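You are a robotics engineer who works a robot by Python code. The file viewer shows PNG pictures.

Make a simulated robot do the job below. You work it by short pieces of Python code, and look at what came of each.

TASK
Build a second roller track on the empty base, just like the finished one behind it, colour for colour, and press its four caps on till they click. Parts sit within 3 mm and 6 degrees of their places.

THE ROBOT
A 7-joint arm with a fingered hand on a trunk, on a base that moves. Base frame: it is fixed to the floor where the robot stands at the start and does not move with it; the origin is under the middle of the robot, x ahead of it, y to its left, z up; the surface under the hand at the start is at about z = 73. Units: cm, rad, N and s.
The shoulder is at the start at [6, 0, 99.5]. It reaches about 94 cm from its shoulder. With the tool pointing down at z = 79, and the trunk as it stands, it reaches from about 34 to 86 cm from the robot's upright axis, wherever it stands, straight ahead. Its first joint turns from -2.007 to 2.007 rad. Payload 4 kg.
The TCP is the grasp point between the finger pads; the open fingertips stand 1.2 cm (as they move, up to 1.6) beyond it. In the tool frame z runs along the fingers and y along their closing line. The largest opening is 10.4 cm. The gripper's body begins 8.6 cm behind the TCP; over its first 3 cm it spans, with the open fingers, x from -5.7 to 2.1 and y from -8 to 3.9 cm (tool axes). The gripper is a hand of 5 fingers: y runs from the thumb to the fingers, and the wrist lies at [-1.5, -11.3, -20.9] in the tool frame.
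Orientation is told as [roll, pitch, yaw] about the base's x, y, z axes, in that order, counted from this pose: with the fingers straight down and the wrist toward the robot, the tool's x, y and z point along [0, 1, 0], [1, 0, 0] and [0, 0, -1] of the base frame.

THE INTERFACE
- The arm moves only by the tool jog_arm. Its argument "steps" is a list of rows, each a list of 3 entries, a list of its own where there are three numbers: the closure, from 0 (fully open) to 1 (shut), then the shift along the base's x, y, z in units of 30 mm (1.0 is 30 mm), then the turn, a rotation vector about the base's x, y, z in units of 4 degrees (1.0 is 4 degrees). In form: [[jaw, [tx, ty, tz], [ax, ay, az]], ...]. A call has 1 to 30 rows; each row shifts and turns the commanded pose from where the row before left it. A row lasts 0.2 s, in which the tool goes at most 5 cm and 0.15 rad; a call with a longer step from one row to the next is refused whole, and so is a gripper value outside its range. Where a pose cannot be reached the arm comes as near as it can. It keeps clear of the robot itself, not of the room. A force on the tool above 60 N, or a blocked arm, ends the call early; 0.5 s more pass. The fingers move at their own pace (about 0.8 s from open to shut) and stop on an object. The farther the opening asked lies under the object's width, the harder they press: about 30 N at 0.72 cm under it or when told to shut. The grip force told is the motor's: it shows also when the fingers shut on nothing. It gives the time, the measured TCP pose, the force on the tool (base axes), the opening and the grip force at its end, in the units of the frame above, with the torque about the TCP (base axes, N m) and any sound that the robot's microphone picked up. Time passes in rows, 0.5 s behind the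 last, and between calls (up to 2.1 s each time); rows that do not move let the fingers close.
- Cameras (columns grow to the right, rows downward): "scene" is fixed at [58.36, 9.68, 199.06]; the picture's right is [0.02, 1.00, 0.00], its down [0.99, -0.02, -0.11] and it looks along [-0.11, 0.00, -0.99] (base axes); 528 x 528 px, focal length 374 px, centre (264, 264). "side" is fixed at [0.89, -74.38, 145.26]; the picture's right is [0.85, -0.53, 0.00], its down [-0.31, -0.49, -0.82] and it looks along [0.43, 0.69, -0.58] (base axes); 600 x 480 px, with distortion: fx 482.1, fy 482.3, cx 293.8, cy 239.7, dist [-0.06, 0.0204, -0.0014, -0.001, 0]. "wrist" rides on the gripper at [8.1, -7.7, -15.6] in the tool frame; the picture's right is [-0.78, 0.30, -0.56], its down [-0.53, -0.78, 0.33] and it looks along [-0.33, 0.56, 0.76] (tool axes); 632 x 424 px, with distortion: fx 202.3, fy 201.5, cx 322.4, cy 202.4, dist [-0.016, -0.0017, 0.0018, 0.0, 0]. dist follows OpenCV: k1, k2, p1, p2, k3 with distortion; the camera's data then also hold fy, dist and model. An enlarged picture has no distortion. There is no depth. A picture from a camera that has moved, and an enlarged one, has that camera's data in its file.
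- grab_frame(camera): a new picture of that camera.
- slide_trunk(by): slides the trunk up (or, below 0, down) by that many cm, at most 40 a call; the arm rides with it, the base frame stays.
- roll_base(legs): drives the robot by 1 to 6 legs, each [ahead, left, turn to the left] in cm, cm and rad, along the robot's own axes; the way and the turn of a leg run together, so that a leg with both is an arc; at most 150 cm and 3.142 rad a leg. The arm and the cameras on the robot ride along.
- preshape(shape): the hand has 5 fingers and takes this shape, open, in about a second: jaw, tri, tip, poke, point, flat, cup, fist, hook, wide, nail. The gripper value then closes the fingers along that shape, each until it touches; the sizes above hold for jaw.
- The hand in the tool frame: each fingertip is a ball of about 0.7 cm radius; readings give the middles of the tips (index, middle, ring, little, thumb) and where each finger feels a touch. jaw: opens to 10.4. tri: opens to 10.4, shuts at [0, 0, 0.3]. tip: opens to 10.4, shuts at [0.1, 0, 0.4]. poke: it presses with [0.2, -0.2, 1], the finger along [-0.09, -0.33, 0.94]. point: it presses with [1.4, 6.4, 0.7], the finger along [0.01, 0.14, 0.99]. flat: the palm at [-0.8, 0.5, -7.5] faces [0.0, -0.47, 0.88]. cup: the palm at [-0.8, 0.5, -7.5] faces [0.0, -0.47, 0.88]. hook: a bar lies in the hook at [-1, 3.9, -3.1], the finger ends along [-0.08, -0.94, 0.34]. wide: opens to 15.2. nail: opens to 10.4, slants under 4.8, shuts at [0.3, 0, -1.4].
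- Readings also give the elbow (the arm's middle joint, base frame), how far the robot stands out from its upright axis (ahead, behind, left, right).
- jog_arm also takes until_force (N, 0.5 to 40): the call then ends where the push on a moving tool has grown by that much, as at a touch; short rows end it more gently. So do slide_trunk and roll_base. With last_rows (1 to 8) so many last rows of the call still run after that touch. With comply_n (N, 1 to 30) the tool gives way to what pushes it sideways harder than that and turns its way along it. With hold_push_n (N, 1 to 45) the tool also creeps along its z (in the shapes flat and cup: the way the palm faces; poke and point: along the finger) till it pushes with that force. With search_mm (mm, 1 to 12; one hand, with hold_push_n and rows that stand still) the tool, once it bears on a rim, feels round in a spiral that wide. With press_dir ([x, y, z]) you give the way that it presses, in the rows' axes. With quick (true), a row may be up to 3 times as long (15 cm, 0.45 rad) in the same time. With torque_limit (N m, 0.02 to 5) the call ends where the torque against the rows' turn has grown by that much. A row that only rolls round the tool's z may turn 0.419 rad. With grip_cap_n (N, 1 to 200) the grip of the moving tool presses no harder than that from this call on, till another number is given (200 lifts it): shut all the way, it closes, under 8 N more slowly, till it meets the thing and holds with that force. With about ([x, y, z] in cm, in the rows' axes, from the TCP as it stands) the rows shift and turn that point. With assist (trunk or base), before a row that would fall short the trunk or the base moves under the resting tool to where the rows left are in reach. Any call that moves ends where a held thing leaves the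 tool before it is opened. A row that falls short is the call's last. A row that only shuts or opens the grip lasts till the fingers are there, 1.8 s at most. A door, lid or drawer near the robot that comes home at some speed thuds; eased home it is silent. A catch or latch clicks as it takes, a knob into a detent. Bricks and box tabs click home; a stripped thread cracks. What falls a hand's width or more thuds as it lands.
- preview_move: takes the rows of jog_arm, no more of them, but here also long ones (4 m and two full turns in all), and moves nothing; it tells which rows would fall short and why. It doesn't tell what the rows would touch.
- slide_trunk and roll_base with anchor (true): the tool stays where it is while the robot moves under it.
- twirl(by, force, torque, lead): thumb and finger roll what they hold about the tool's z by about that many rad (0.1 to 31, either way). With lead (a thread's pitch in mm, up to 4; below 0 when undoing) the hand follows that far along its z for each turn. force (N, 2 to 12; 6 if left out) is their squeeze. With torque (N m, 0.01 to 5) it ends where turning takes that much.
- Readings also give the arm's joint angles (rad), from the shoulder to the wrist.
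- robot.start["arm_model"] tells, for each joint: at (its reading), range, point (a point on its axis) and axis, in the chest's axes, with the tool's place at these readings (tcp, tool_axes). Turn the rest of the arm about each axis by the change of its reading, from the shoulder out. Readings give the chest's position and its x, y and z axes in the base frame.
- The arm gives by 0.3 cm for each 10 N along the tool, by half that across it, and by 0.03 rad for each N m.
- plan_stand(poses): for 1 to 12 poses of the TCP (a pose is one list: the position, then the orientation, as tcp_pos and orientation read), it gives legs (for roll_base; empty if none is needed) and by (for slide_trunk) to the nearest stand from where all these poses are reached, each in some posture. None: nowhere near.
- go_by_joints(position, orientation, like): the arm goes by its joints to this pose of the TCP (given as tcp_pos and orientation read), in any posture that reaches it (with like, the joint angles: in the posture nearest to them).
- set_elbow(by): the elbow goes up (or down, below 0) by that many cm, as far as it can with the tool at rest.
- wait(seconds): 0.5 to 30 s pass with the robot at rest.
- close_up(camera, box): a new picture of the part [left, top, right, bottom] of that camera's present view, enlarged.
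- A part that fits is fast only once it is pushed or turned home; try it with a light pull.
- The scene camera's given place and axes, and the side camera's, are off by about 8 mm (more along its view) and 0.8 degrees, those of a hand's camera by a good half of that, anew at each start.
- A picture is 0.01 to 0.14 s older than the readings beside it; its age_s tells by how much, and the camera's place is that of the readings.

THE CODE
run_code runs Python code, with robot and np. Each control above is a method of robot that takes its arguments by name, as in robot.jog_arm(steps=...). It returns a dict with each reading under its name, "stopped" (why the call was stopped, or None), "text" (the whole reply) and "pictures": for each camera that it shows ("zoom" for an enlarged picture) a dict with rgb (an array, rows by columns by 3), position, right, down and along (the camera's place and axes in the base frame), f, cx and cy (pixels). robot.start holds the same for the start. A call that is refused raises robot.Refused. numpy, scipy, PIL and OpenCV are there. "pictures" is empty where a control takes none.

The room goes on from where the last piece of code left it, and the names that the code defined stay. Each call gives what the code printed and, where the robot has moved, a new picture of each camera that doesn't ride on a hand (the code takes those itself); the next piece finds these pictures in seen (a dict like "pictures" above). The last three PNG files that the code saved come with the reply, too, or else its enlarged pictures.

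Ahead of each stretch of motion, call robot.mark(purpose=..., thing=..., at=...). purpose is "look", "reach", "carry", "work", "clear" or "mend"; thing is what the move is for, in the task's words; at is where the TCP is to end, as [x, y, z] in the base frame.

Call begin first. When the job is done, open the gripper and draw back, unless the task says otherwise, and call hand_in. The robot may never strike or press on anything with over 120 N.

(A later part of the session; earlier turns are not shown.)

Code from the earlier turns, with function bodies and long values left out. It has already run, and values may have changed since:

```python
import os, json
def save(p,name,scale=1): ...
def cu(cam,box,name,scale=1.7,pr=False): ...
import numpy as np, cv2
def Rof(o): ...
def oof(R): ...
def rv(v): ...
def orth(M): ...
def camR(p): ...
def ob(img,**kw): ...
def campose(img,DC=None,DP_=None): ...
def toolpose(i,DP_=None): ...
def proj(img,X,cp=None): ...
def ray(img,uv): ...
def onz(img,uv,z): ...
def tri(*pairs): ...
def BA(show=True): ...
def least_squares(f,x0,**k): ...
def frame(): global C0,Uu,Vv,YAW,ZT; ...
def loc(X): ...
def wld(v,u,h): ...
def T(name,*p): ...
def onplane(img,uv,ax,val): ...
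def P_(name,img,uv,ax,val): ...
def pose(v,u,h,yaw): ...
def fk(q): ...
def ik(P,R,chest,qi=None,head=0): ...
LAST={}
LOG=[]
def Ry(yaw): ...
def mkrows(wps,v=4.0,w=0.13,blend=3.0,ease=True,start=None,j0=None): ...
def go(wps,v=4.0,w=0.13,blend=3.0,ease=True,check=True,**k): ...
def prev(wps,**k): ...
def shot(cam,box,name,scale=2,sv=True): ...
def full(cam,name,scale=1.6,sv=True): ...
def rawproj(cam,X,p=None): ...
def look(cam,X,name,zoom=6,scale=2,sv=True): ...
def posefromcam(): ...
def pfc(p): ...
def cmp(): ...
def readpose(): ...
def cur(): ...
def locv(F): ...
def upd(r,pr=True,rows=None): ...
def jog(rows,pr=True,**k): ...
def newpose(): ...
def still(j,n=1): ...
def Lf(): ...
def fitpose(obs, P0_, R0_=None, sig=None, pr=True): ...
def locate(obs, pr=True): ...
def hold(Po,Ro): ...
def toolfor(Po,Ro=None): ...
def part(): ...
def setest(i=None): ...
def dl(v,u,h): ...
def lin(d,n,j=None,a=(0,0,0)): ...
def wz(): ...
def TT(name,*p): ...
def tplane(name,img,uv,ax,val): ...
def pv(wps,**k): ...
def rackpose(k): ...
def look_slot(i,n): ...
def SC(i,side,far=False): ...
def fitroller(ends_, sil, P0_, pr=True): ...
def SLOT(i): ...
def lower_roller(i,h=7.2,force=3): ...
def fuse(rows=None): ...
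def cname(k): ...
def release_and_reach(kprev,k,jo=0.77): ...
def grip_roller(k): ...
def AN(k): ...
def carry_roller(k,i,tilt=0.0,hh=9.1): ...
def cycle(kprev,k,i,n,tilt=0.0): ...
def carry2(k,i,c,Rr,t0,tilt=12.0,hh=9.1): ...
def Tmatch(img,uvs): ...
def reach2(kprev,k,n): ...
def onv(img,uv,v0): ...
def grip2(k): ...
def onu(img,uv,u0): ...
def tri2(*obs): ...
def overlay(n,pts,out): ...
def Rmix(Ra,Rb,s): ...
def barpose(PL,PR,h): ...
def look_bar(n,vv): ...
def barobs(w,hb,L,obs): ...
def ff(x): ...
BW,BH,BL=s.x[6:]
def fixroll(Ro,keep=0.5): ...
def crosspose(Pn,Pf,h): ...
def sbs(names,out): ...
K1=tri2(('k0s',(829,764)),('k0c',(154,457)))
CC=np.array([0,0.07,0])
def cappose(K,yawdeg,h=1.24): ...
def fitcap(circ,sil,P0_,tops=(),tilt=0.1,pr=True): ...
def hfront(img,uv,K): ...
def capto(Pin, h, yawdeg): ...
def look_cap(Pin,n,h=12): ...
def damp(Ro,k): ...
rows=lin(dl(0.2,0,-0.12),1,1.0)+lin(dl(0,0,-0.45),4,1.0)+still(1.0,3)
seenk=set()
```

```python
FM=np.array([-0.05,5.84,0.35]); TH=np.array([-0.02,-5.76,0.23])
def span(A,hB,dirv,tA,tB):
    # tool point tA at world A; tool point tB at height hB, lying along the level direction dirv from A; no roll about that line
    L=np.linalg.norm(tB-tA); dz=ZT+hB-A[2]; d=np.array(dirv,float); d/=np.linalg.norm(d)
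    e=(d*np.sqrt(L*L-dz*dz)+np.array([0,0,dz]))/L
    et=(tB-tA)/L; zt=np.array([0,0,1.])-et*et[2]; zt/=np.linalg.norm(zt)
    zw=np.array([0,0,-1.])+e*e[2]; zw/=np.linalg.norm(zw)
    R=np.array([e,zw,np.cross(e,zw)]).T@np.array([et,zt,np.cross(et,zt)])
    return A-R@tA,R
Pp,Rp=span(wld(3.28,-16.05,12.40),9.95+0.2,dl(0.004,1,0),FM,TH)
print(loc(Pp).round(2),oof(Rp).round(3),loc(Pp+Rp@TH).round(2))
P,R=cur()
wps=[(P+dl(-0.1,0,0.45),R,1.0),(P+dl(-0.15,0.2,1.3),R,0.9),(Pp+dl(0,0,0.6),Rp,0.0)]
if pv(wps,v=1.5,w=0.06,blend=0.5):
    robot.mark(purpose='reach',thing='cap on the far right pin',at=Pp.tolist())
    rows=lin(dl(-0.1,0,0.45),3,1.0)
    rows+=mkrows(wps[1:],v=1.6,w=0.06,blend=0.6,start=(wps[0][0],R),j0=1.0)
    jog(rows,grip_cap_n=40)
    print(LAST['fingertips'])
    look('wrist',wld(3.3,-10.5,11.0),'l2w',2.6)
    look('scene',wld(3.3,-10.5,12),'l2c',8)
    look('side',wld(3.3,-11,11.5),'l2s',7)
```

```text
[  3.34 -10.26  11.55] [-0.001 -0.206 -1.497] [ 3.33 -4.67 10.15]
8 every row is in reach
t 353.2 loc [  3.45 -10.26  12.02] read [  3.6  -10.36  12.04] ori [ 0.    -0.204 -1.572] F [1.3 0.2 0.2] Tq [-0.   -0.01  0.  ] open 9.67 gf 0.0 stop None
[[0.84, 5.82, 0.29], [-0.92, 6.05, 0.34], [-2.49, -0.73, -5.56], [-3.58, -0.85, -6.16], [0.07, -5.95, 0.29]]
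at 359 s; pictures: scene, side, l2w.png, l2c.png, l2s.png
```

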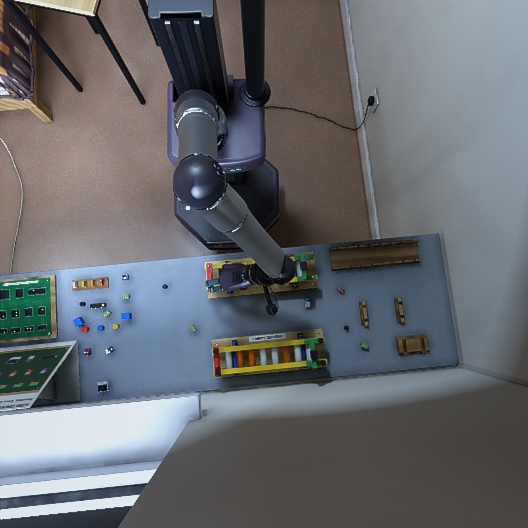

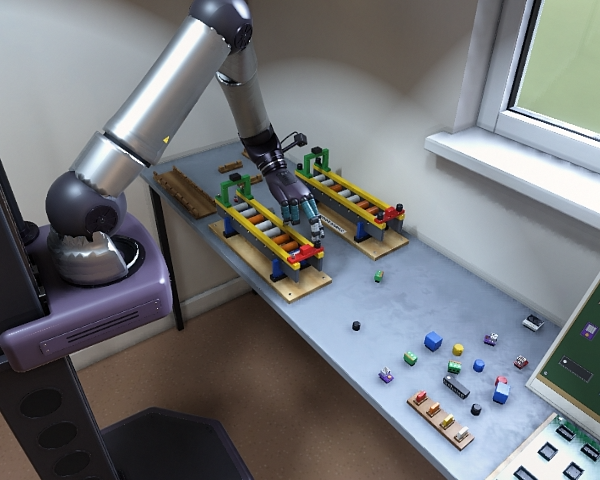

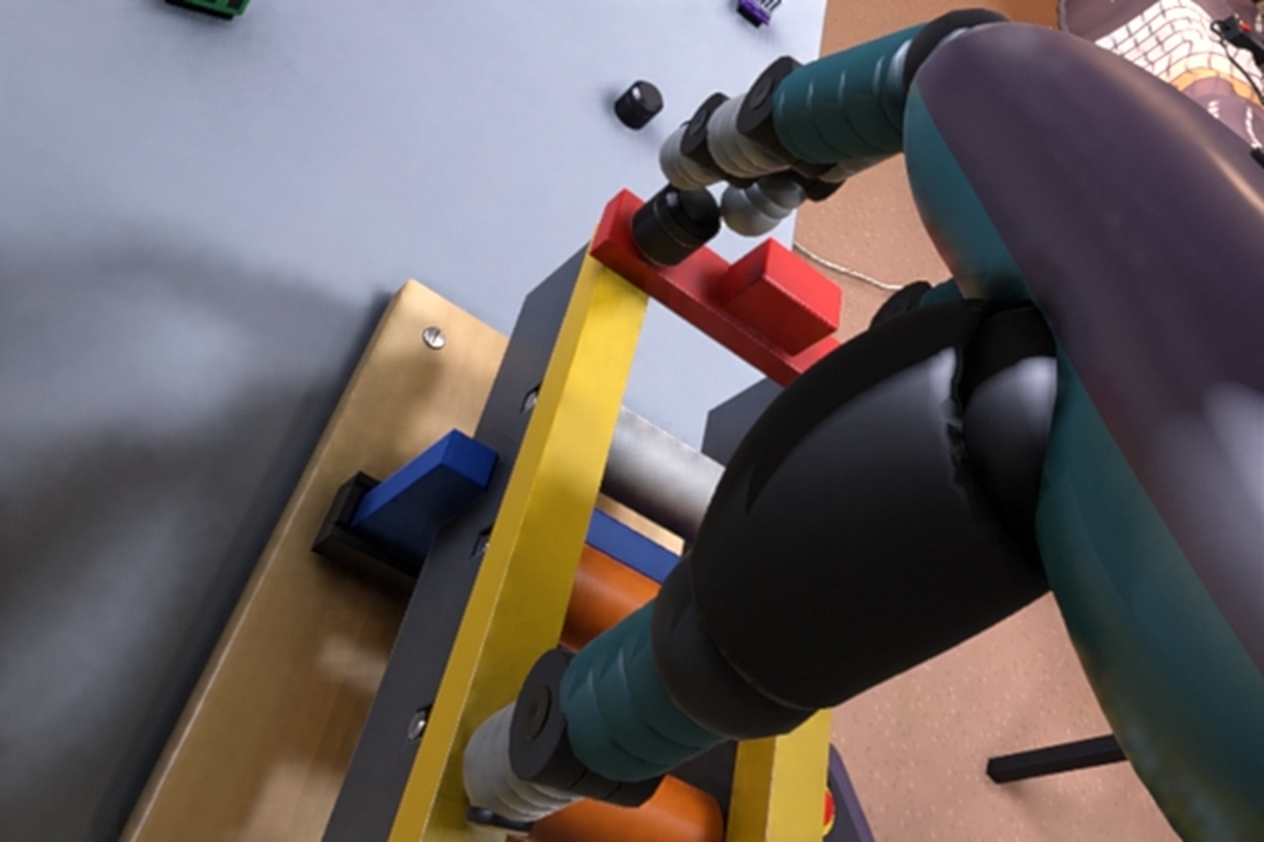

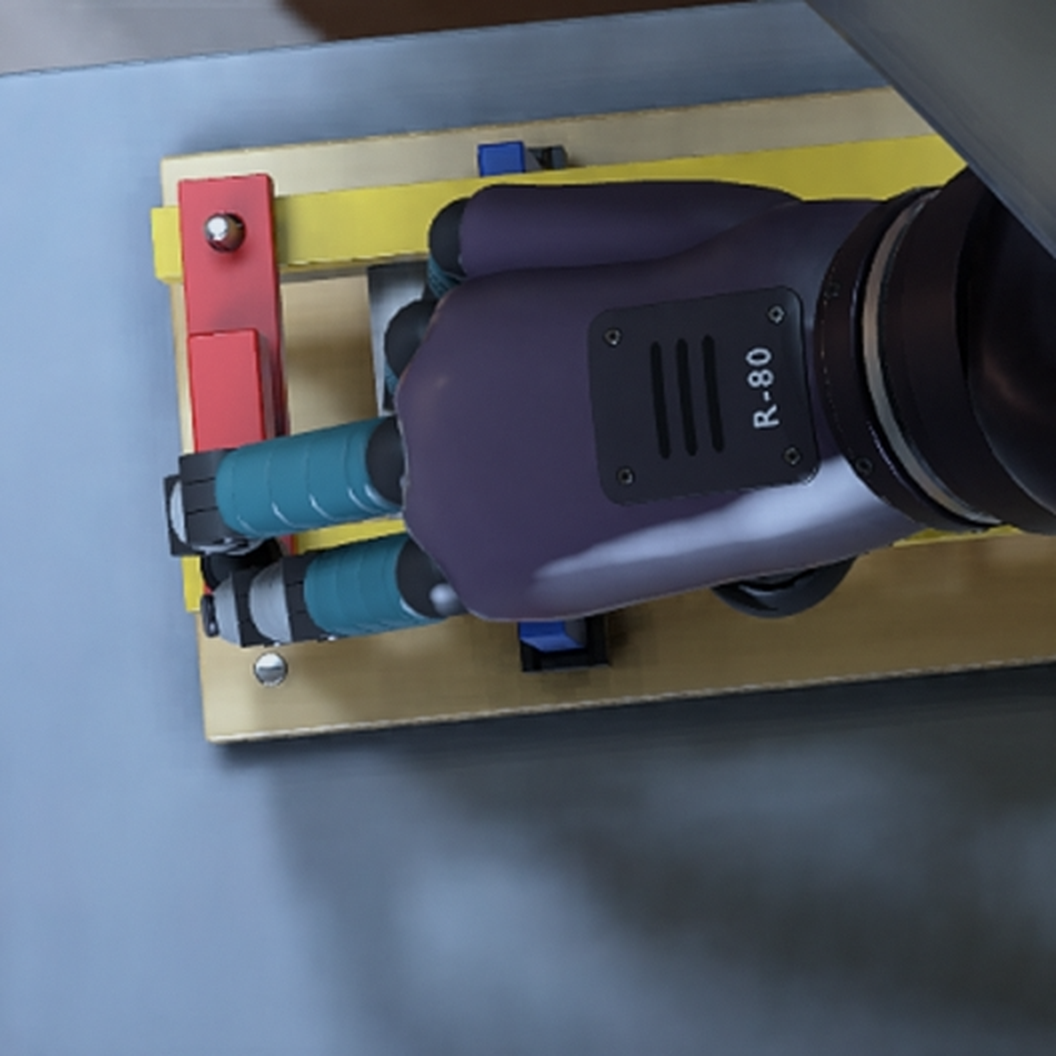

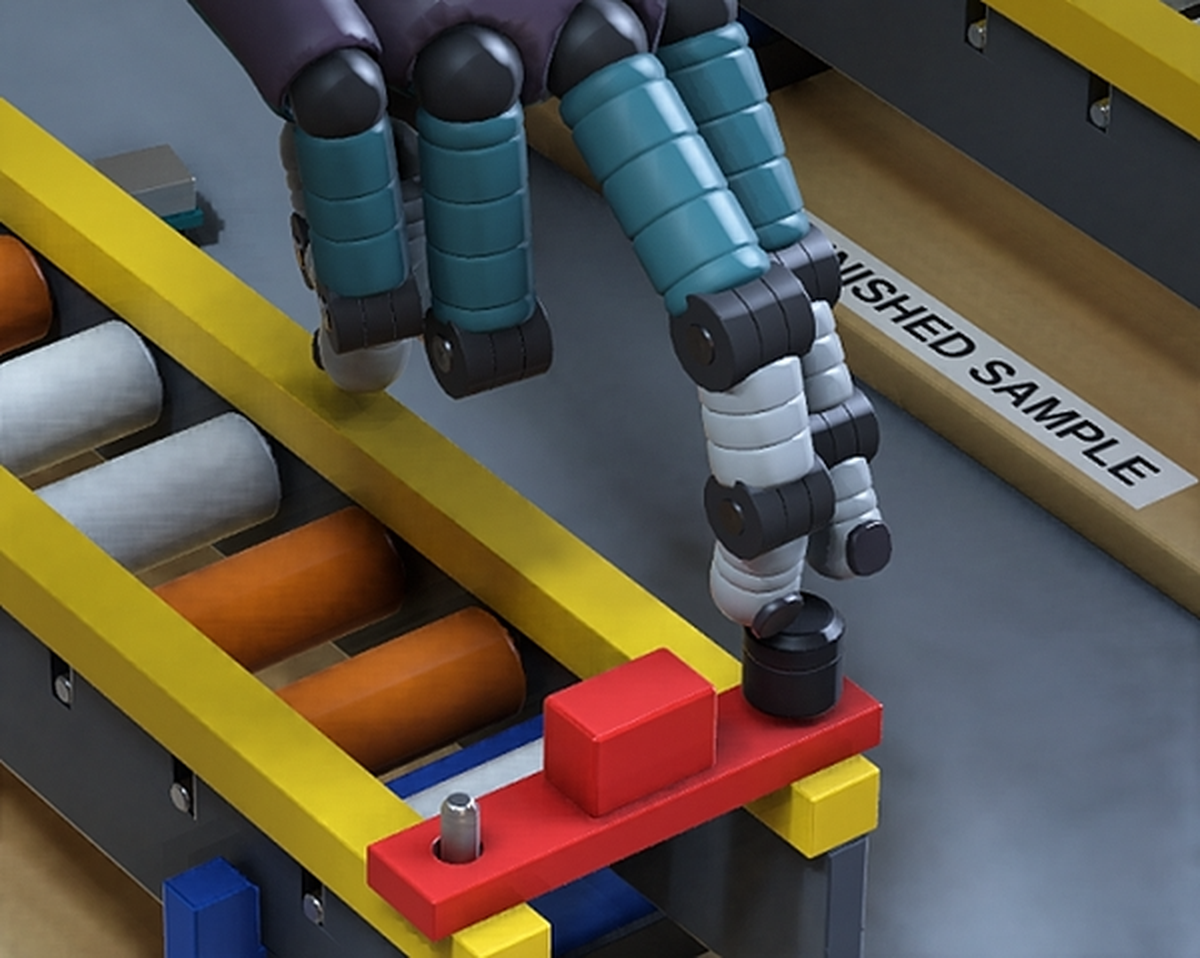

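```python
locate(Tmatch('l2c',[(613,336),(777,314),(626,476),(792,456)])+[('l2c','b_fr',(270,669)),('l2w','b_fr',(433,338))])
P,R=cur()
for n,t in zip('imrlt',LAST['fingertips']): print(n,loc(P+R@np.array(t)).round(2))
look('wrist',wld(3.3,-16,12.2),'l3w',10)
look('wrist',wld(3.3,-4.6,10.2),'l3v',7)
look('side',wld(3.3,-16,12.2),'l3s',20)
```

```text
hand [  3.44 -10.17  12.01] moved [-0.02  0.09 -0.01] [-0.0004 -0.0001 -0.    ] res [-0.  0. -0. -0. -1.  0.  1.  0.  0. -2.  6. -1.]
i [  4.27 -15.92  12.91]
m [  2.51 -16.16  12.91]
r [ 0.94 -8.32 17.3 ]
l [-0.15 -8.08 17.87]
t [ 3.51 -4.4  10.52]
at 366 s; pictures: l3w.png, l3v.png, l3s.png
```

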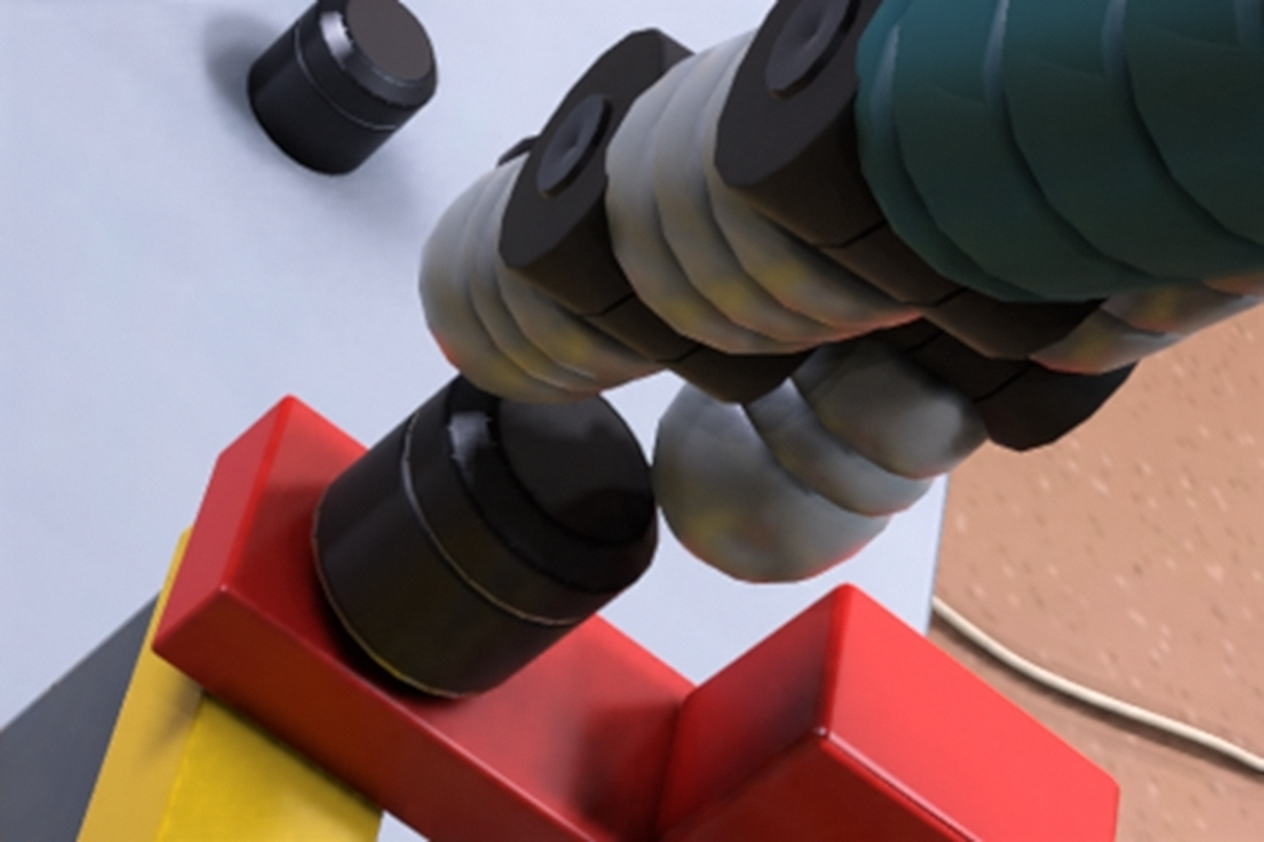

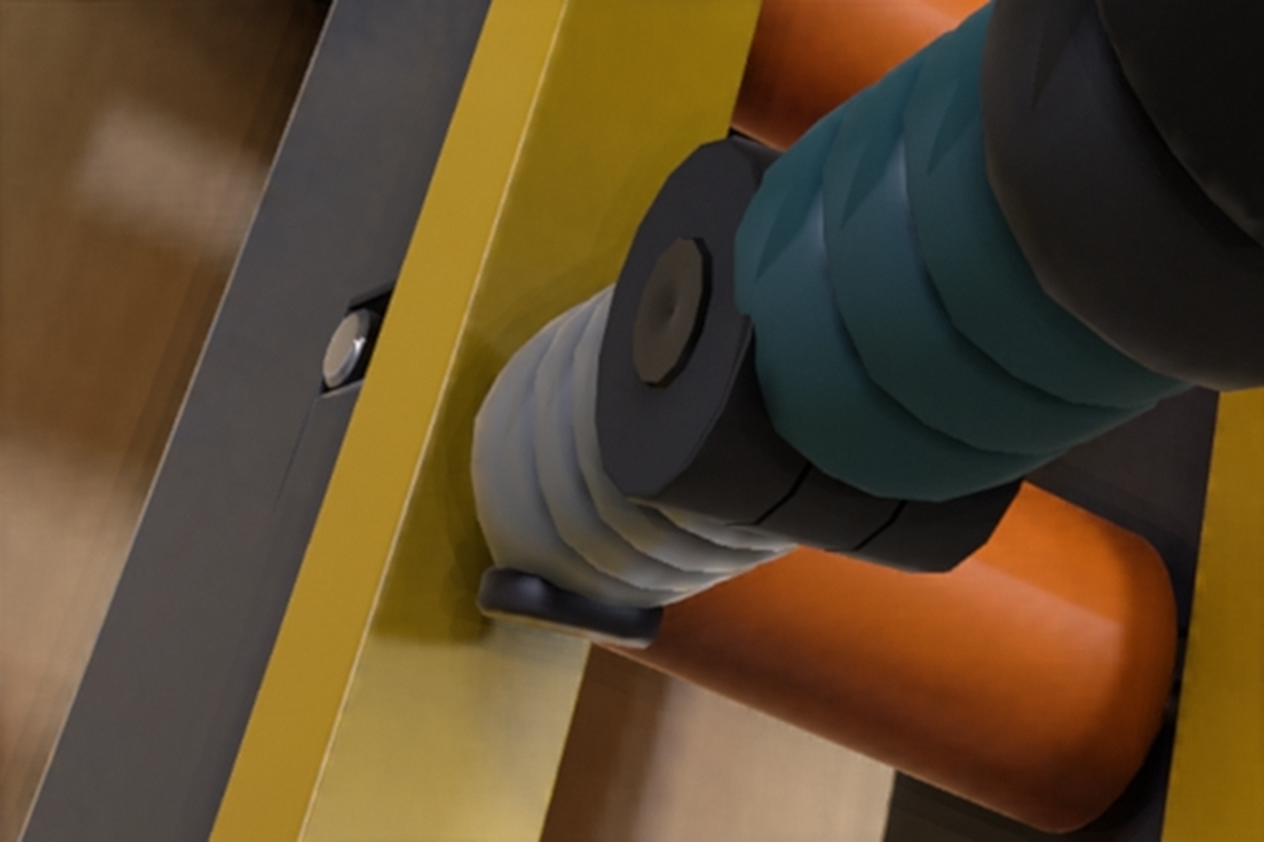

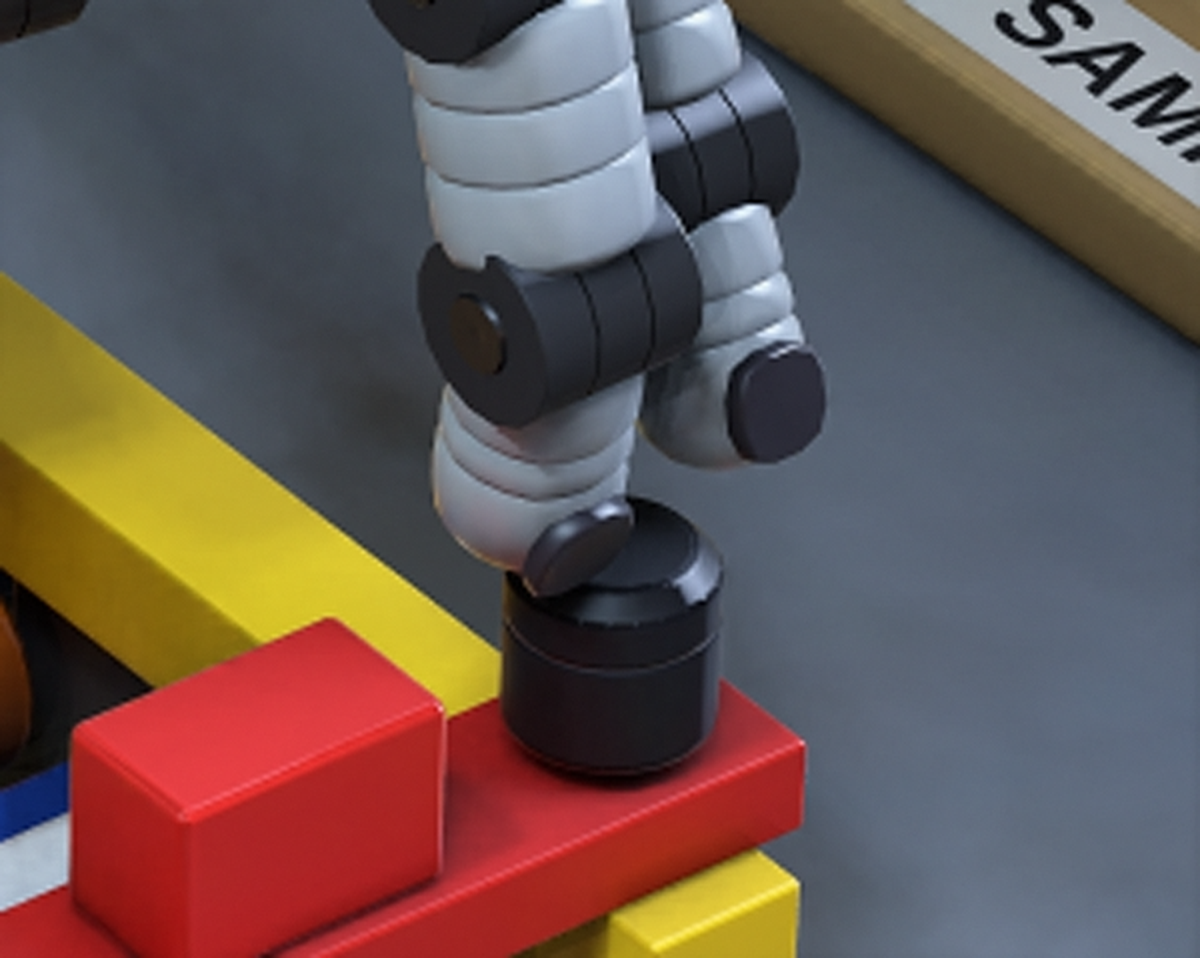

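```python
print('cap'); Ct=tri2(('l3s',(617,543)),('l3w',(575,455)))
print('middle'); Mi=tri2(('l3s',(530,476)),('l3w',(772,468)))
print('index'); In=tri2(('l3s',(728,383)),('l3w',(535,288)))
print('thumb'); Tb=tri2(('l2s',(361,348)),('l3v',(615,468)))
print('bar',[loc(onz('l3v',uv,ZT+9.25)).round(2) for uv in [(565,0),(300,840),(760,0),(545,840)]])
P,R=cur(); print([(R.T@(x-P)).round(2) for x in (Mi,In,Tb)])
print('K1',loc(onz('l3w',(388,30),ZT+1.5)).round(2),loc(K1))
```

```text
cap
[  3.36 -16.05  11.72] res [[2.0, -0.0], [0.0, 0.0]]
middle
[  2.57 -15.94  12.58] res [[-1.0, 0.0], [-0.0, -0.0]]
index
[  4.37 -15.92  12.63] res [[-6.0, 1.0], [-1.0, -1.0]]
thumb
[ 3.42 -4.26 10.4 ] res [[1.0, 0.0], [0.0, 0.0]]
bar [array([ 4.07, -7.07,  9.25]), array([ 4.05, -2.35,  9.25]), array([ 2.7 , -7.68,  9.25]), array([ 2.65, -2.75,  9.25])]
[array([-0.86,  5.78,  0.61]), array([0.94, 5.76, 0.56]), array([-0.02, -6.11,  0.38])]
K1 [  0.97 -32.48   1.5 ] [  0.88231385 -32.49385139   1.48399964]
at 366 s; pictures: none, as the robot has not moved
```

```python
robot.mark(purpose='work',thing='cap on the far right pin',at=(cur()[0]+dl(-0.15,-0.05,-0.7)).tolist())
rows=lin(dl(-0.15,-0.05,-0.17),1,0.0)+lin(dl(0,0,-0.8),5,0.0)+still(0.0,3)
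jog(rows)
print(LAST['fingertips'])
look('side',wld(0,14.5,12),'l4l',8)
look('wrist',wld(3.3,-10.5,11.0),'l4w',2.6)
look('side',wld(3.3,-16,12.2),'l4s',20)
```

```text
(off the commanded pose by [-0.02 -0.03  0.35] [ 0.001 -0.002  0.001] )
t 368.6 loc [  3.27 -10.25  11.39] read [  3.23 -10.2   11.39] ori [ 0.003 -0.204 -1.571] F [-0.8  0.6  9.4] Tq [ 0.05 -0.    0.03] open 9.84 gf 0.0 stop None
    mean force: [-0.56, -0.52, 8.57] | touch: [[0.64, 5.77, 0.86], [-0.44, 5.99, 0.81], -, -, [0.33, -6.76, 0.66]]
[[0.89, 5.84, 0.27], [-0.92, 6.05, 0.34], [-2.49, -0.73, -5.56], [-3.58, -0.85, -6.16], [-0.03, -5.99, 0.13]]
at 369 s; pictures: scene, side, l4l.png, l4w.png, l4s.png
```

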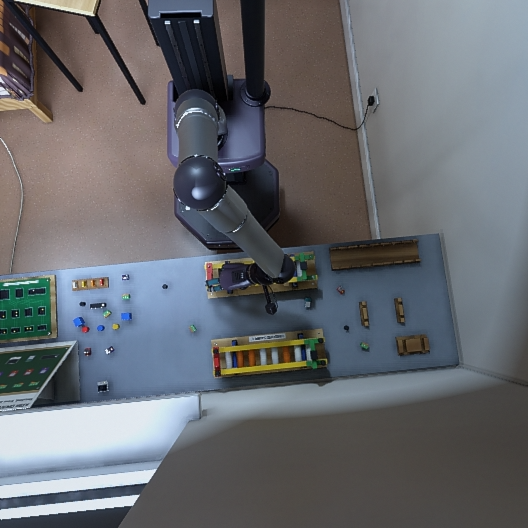

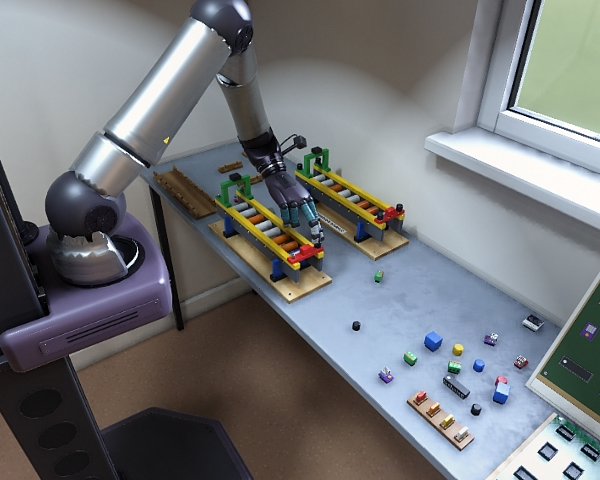

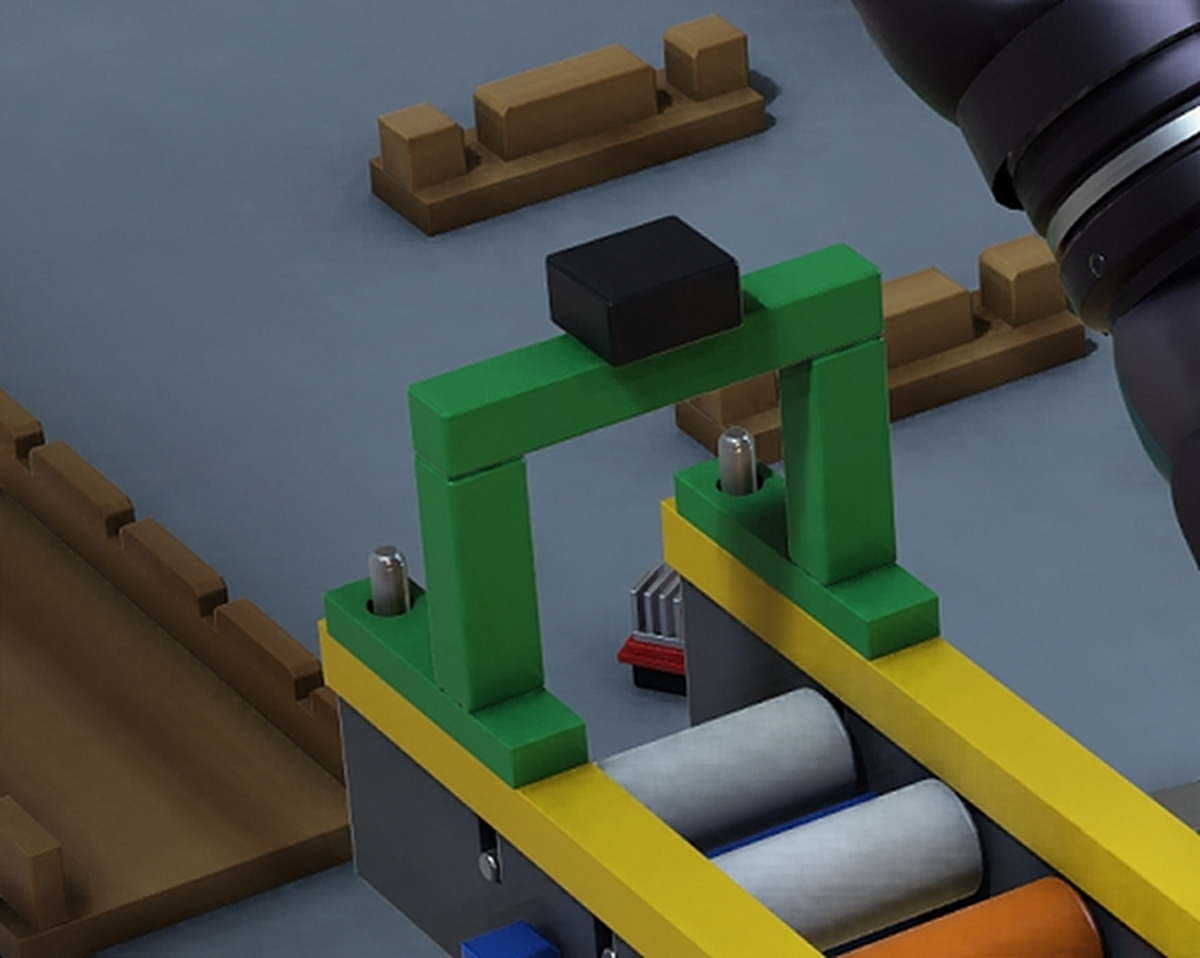

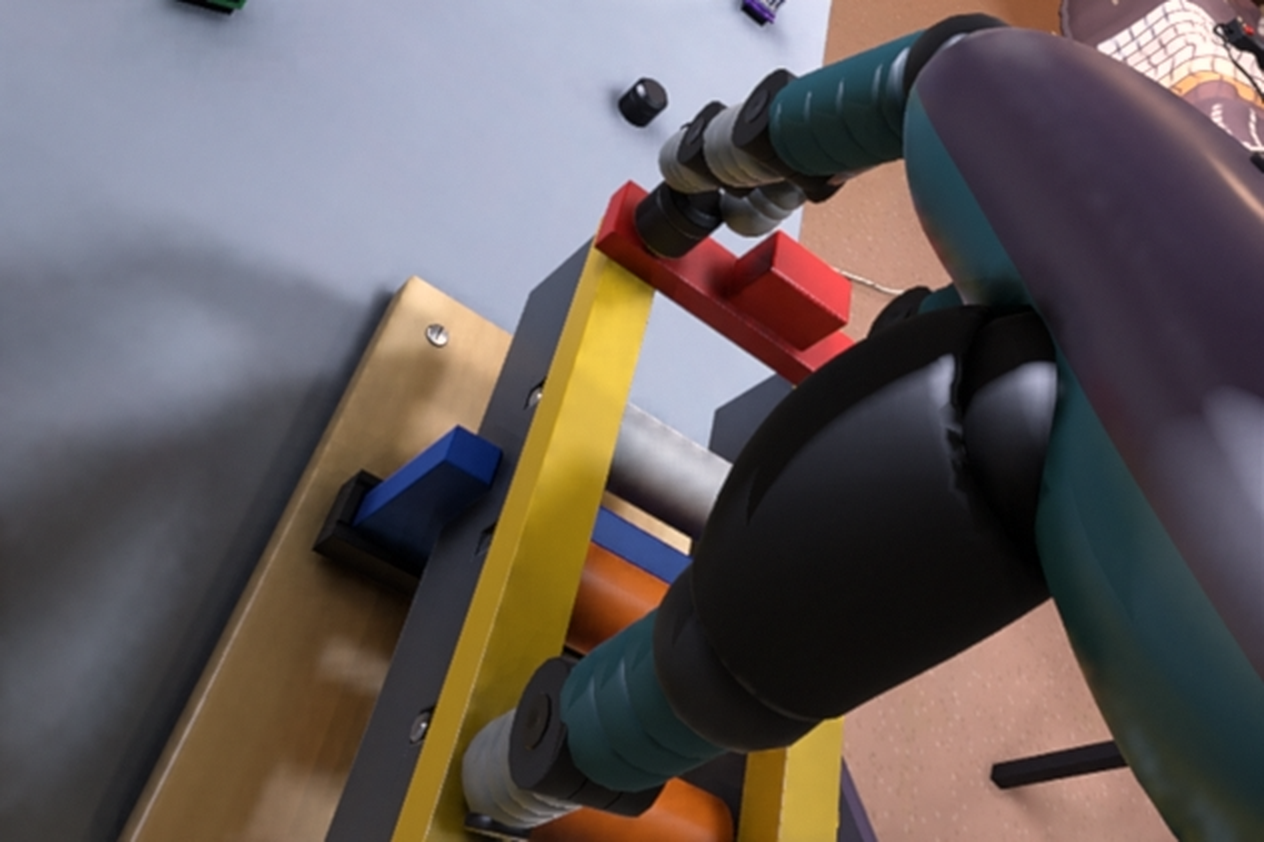

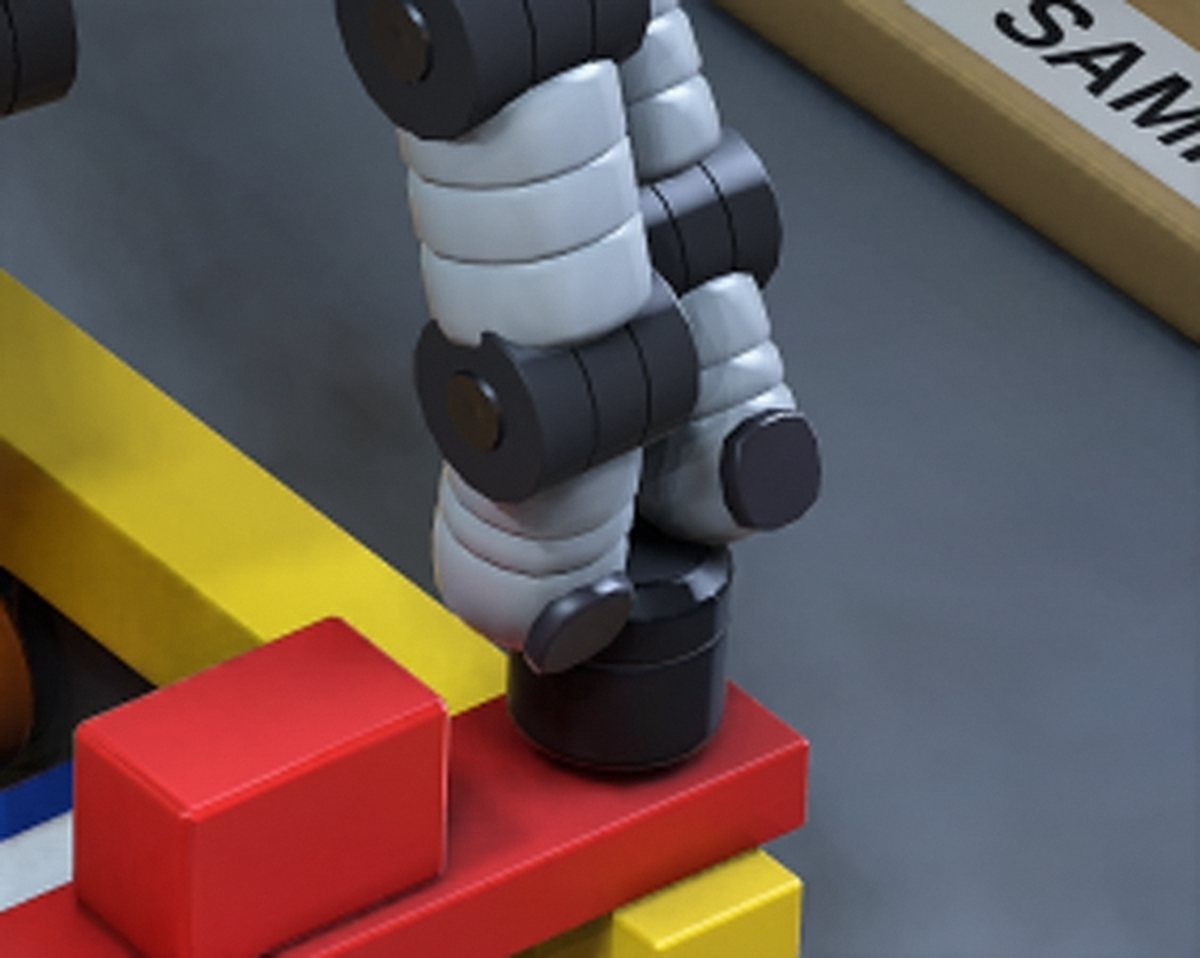

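```python
def split(aF=5.8,aT=6.3,sg=1):
    m=[l for l in LAST['text'].split('\n') if l.startswith('mean force')]
    F=locv(json.loads(m[0].split(':')[1]))if m else locv(LAST['force']); tq=sg*locv(LAST['ft_torque'])[0]*100
    Ft=(tq+aF*F[2])/(aF+aT); print('on the cap %.1f, on the bar %.1f'%(F[2]-Ft,Ft))
rows=lin(dl(0,0,-0.6),4,0.0,Vv*0.02)+still(0.0,3)
jog(rows); split()
print(LAST['fingertips'])
look('side',wld(0,14.5,12),'l5l',8)
look('wrist',wld(3.3,-16,12.2),'l5w',10)
look('side',wld(3.3,-16,12.2),'l5s',20)
```

```text
(off the commanded pose by [ 0.1  -0.04  0.49] [-0.003 -0.002  0.002] )
t 370.6 loc [  3.36 -10.29  11.28] read [  3.41 -10.38  11.37] ori [ 0.005 -0.188 -1.569] F [-0.9 -1.3 20.1] Tq [ 0.18 -0.    0.06] open 9.28 gf 0.0 stop None
    mean force: [-0.91, -0.34, 20.15] | touch: [[0.68, 5.76, 0.71], [-0.51, 5.88, 0.92], -, -, [0.34, -6.6, 0.66]] | heard: snap
on the cap 9.0, on the bar 11.1
[[0.88, 5.95, 0.19], [-0.91, 5.85, 0.37], [-2.49, -0.73, -5.56], [-3.58, -0.85, -6.16], [-0.01, -5.86, 0.12]]
at 377 s; pictures: scene, side, l5l.png, l5w.png, l5s.png
```

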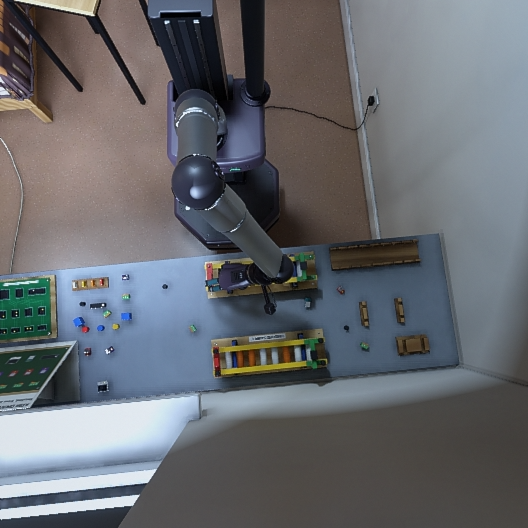

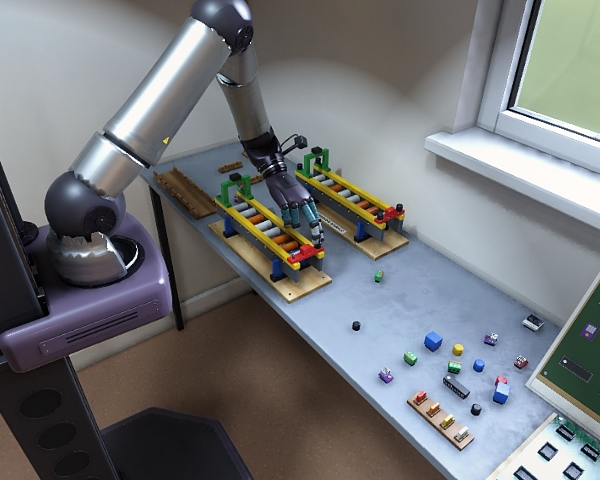

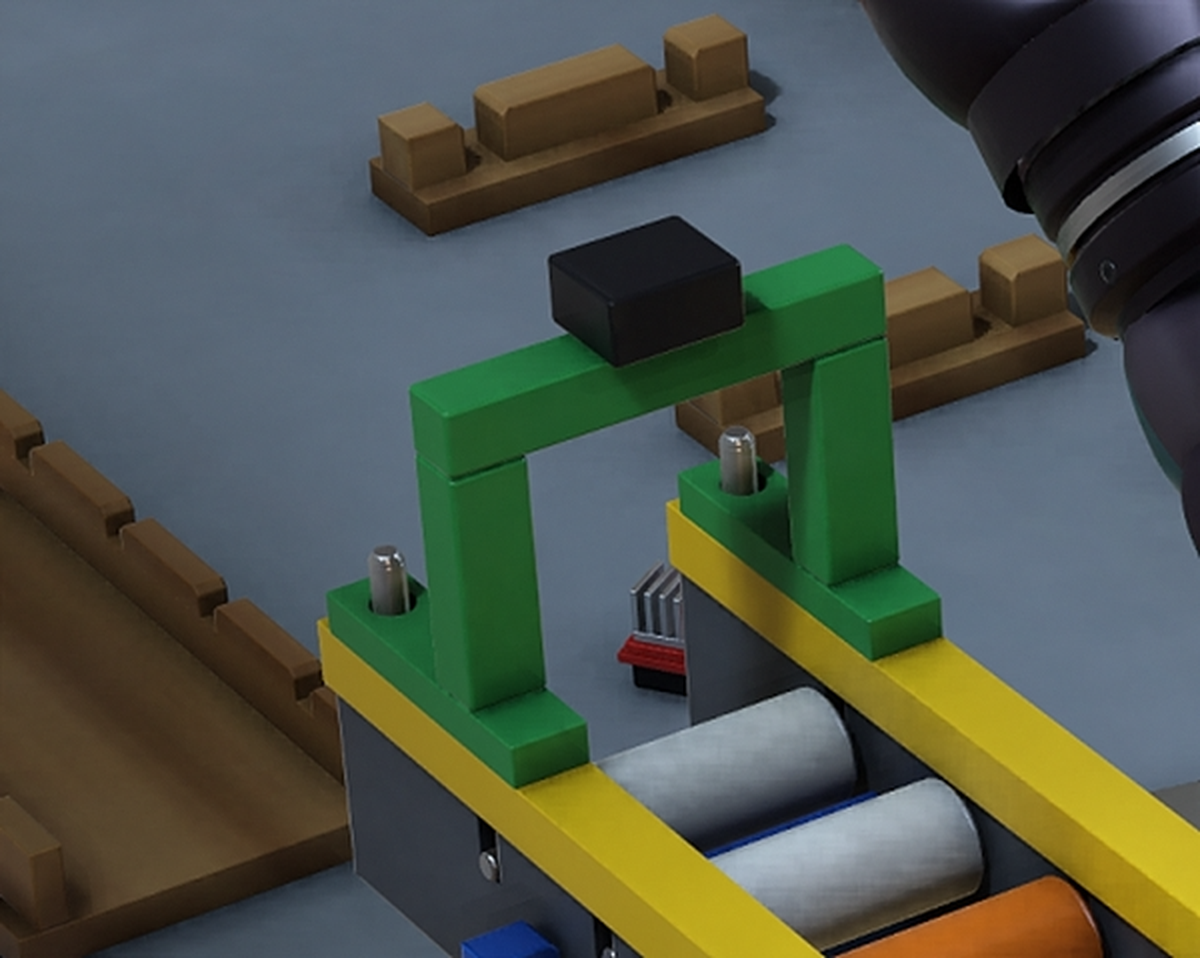

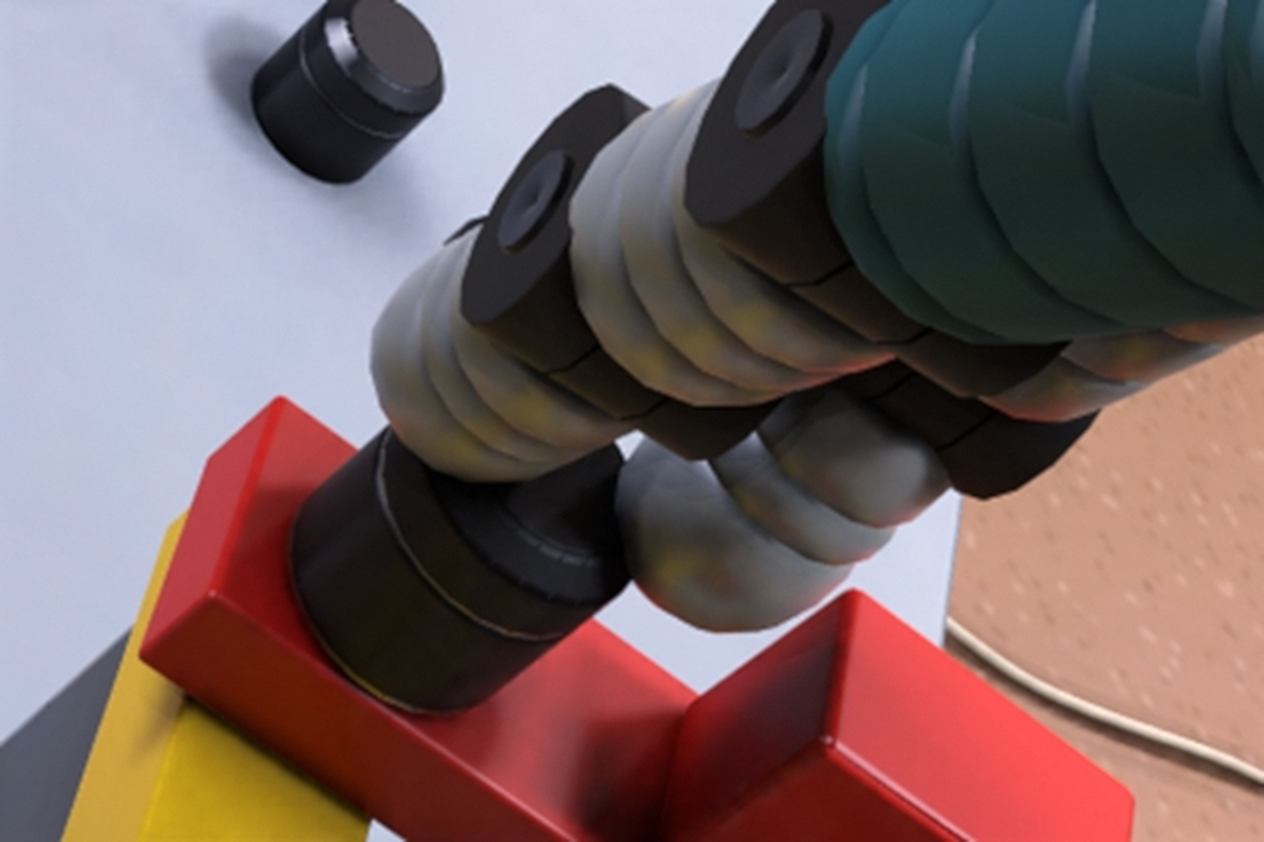

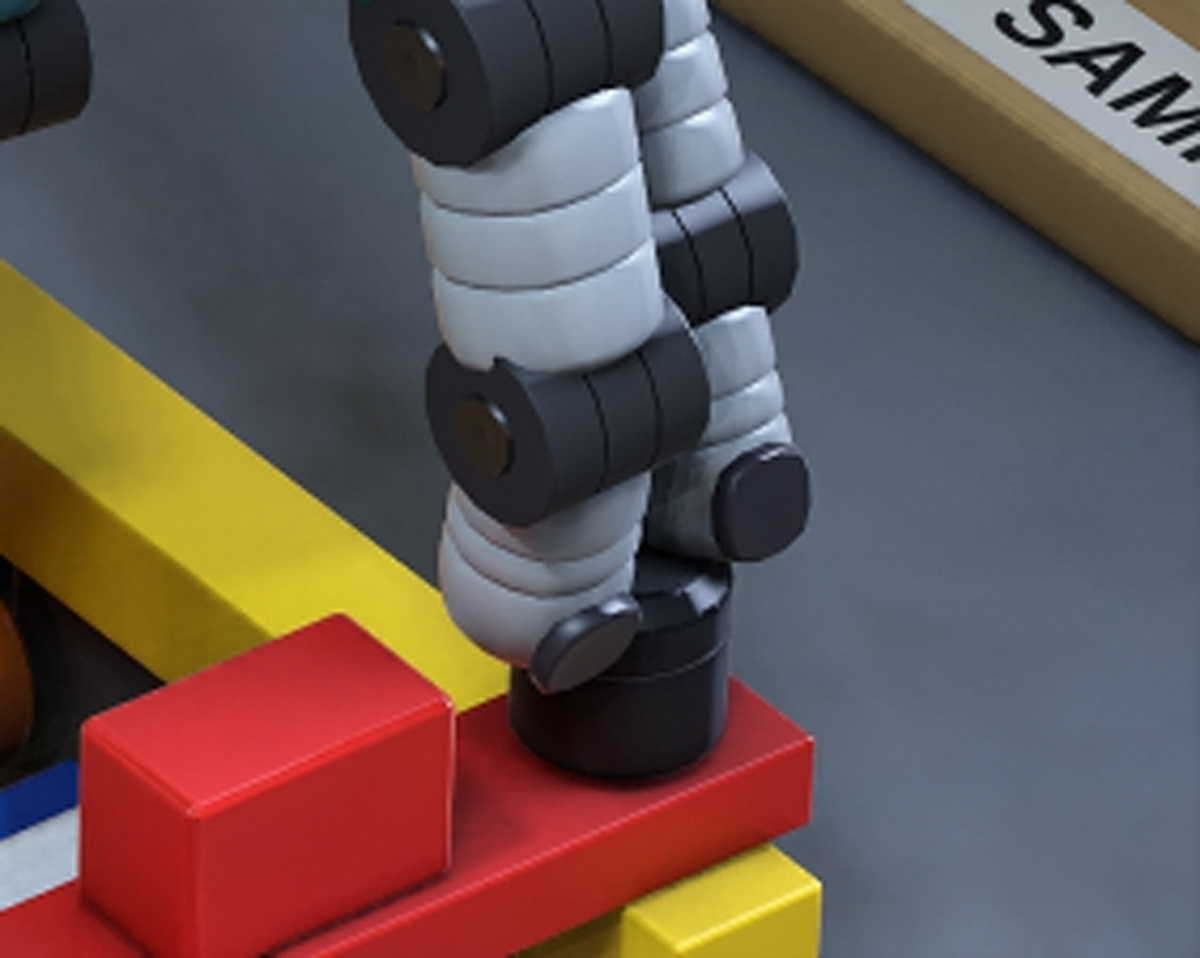

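```python
K1=wld(0.92,-32.49,1.5)
Pk,Rk=cappose(K1,-90,1.7)
P,R=cur()
wps=[(P+dl(0,0,1.8),R,0.0),(wld(2.8,-17,15.0),Rk,0.76),(wld(1.3,-28,12.0),Rk,0.76),(Pk+dl(0,0,3.0),Rk,0.76),(Pk,Rk,0.76)]
if pv(wps,v=3.5,blend=[0.8,3,3,1.5]):
    robot.mark(purpose='reach',thing='second cap',at=Pk.tolist())
    go(wps,v=3.5,blend=[0.8,3,3,1.5])
    print(LAST['fingertips'])
    look_cap(K1,'m1',0.8)
```

```text
13 every row is in reach
    (off the commanded pose by [-0.24 -0.18 -0.5 ] [-0.005  0.002 -0.005] )
t 382.3 loc [  0.68 -32.6    1.2 ] read [  0.66 -32.63   1.24] ori [-0.003 -0.005 -1.576] F [ 1.1 -2.4  9.8] Tq [-0.   -0.01 -0.02] open 2.28 gf 0.1 stop None
    touch: [[1.16, 1.77, 1.09], [-1.28, 1.68, 1.08], -, -, [0.42, -1.73, 1.07]]
[[0.78, 1.72, 0.32], [-0.89, 1.74, 0.29], [-2.49, -0.73, -5.56], [-3.74, -0.81, -6.13], [0.05, -1.45, 0.1]]
at 382 s; pictures: scene, side, m1w.png, m1s.png, m1c.png
```

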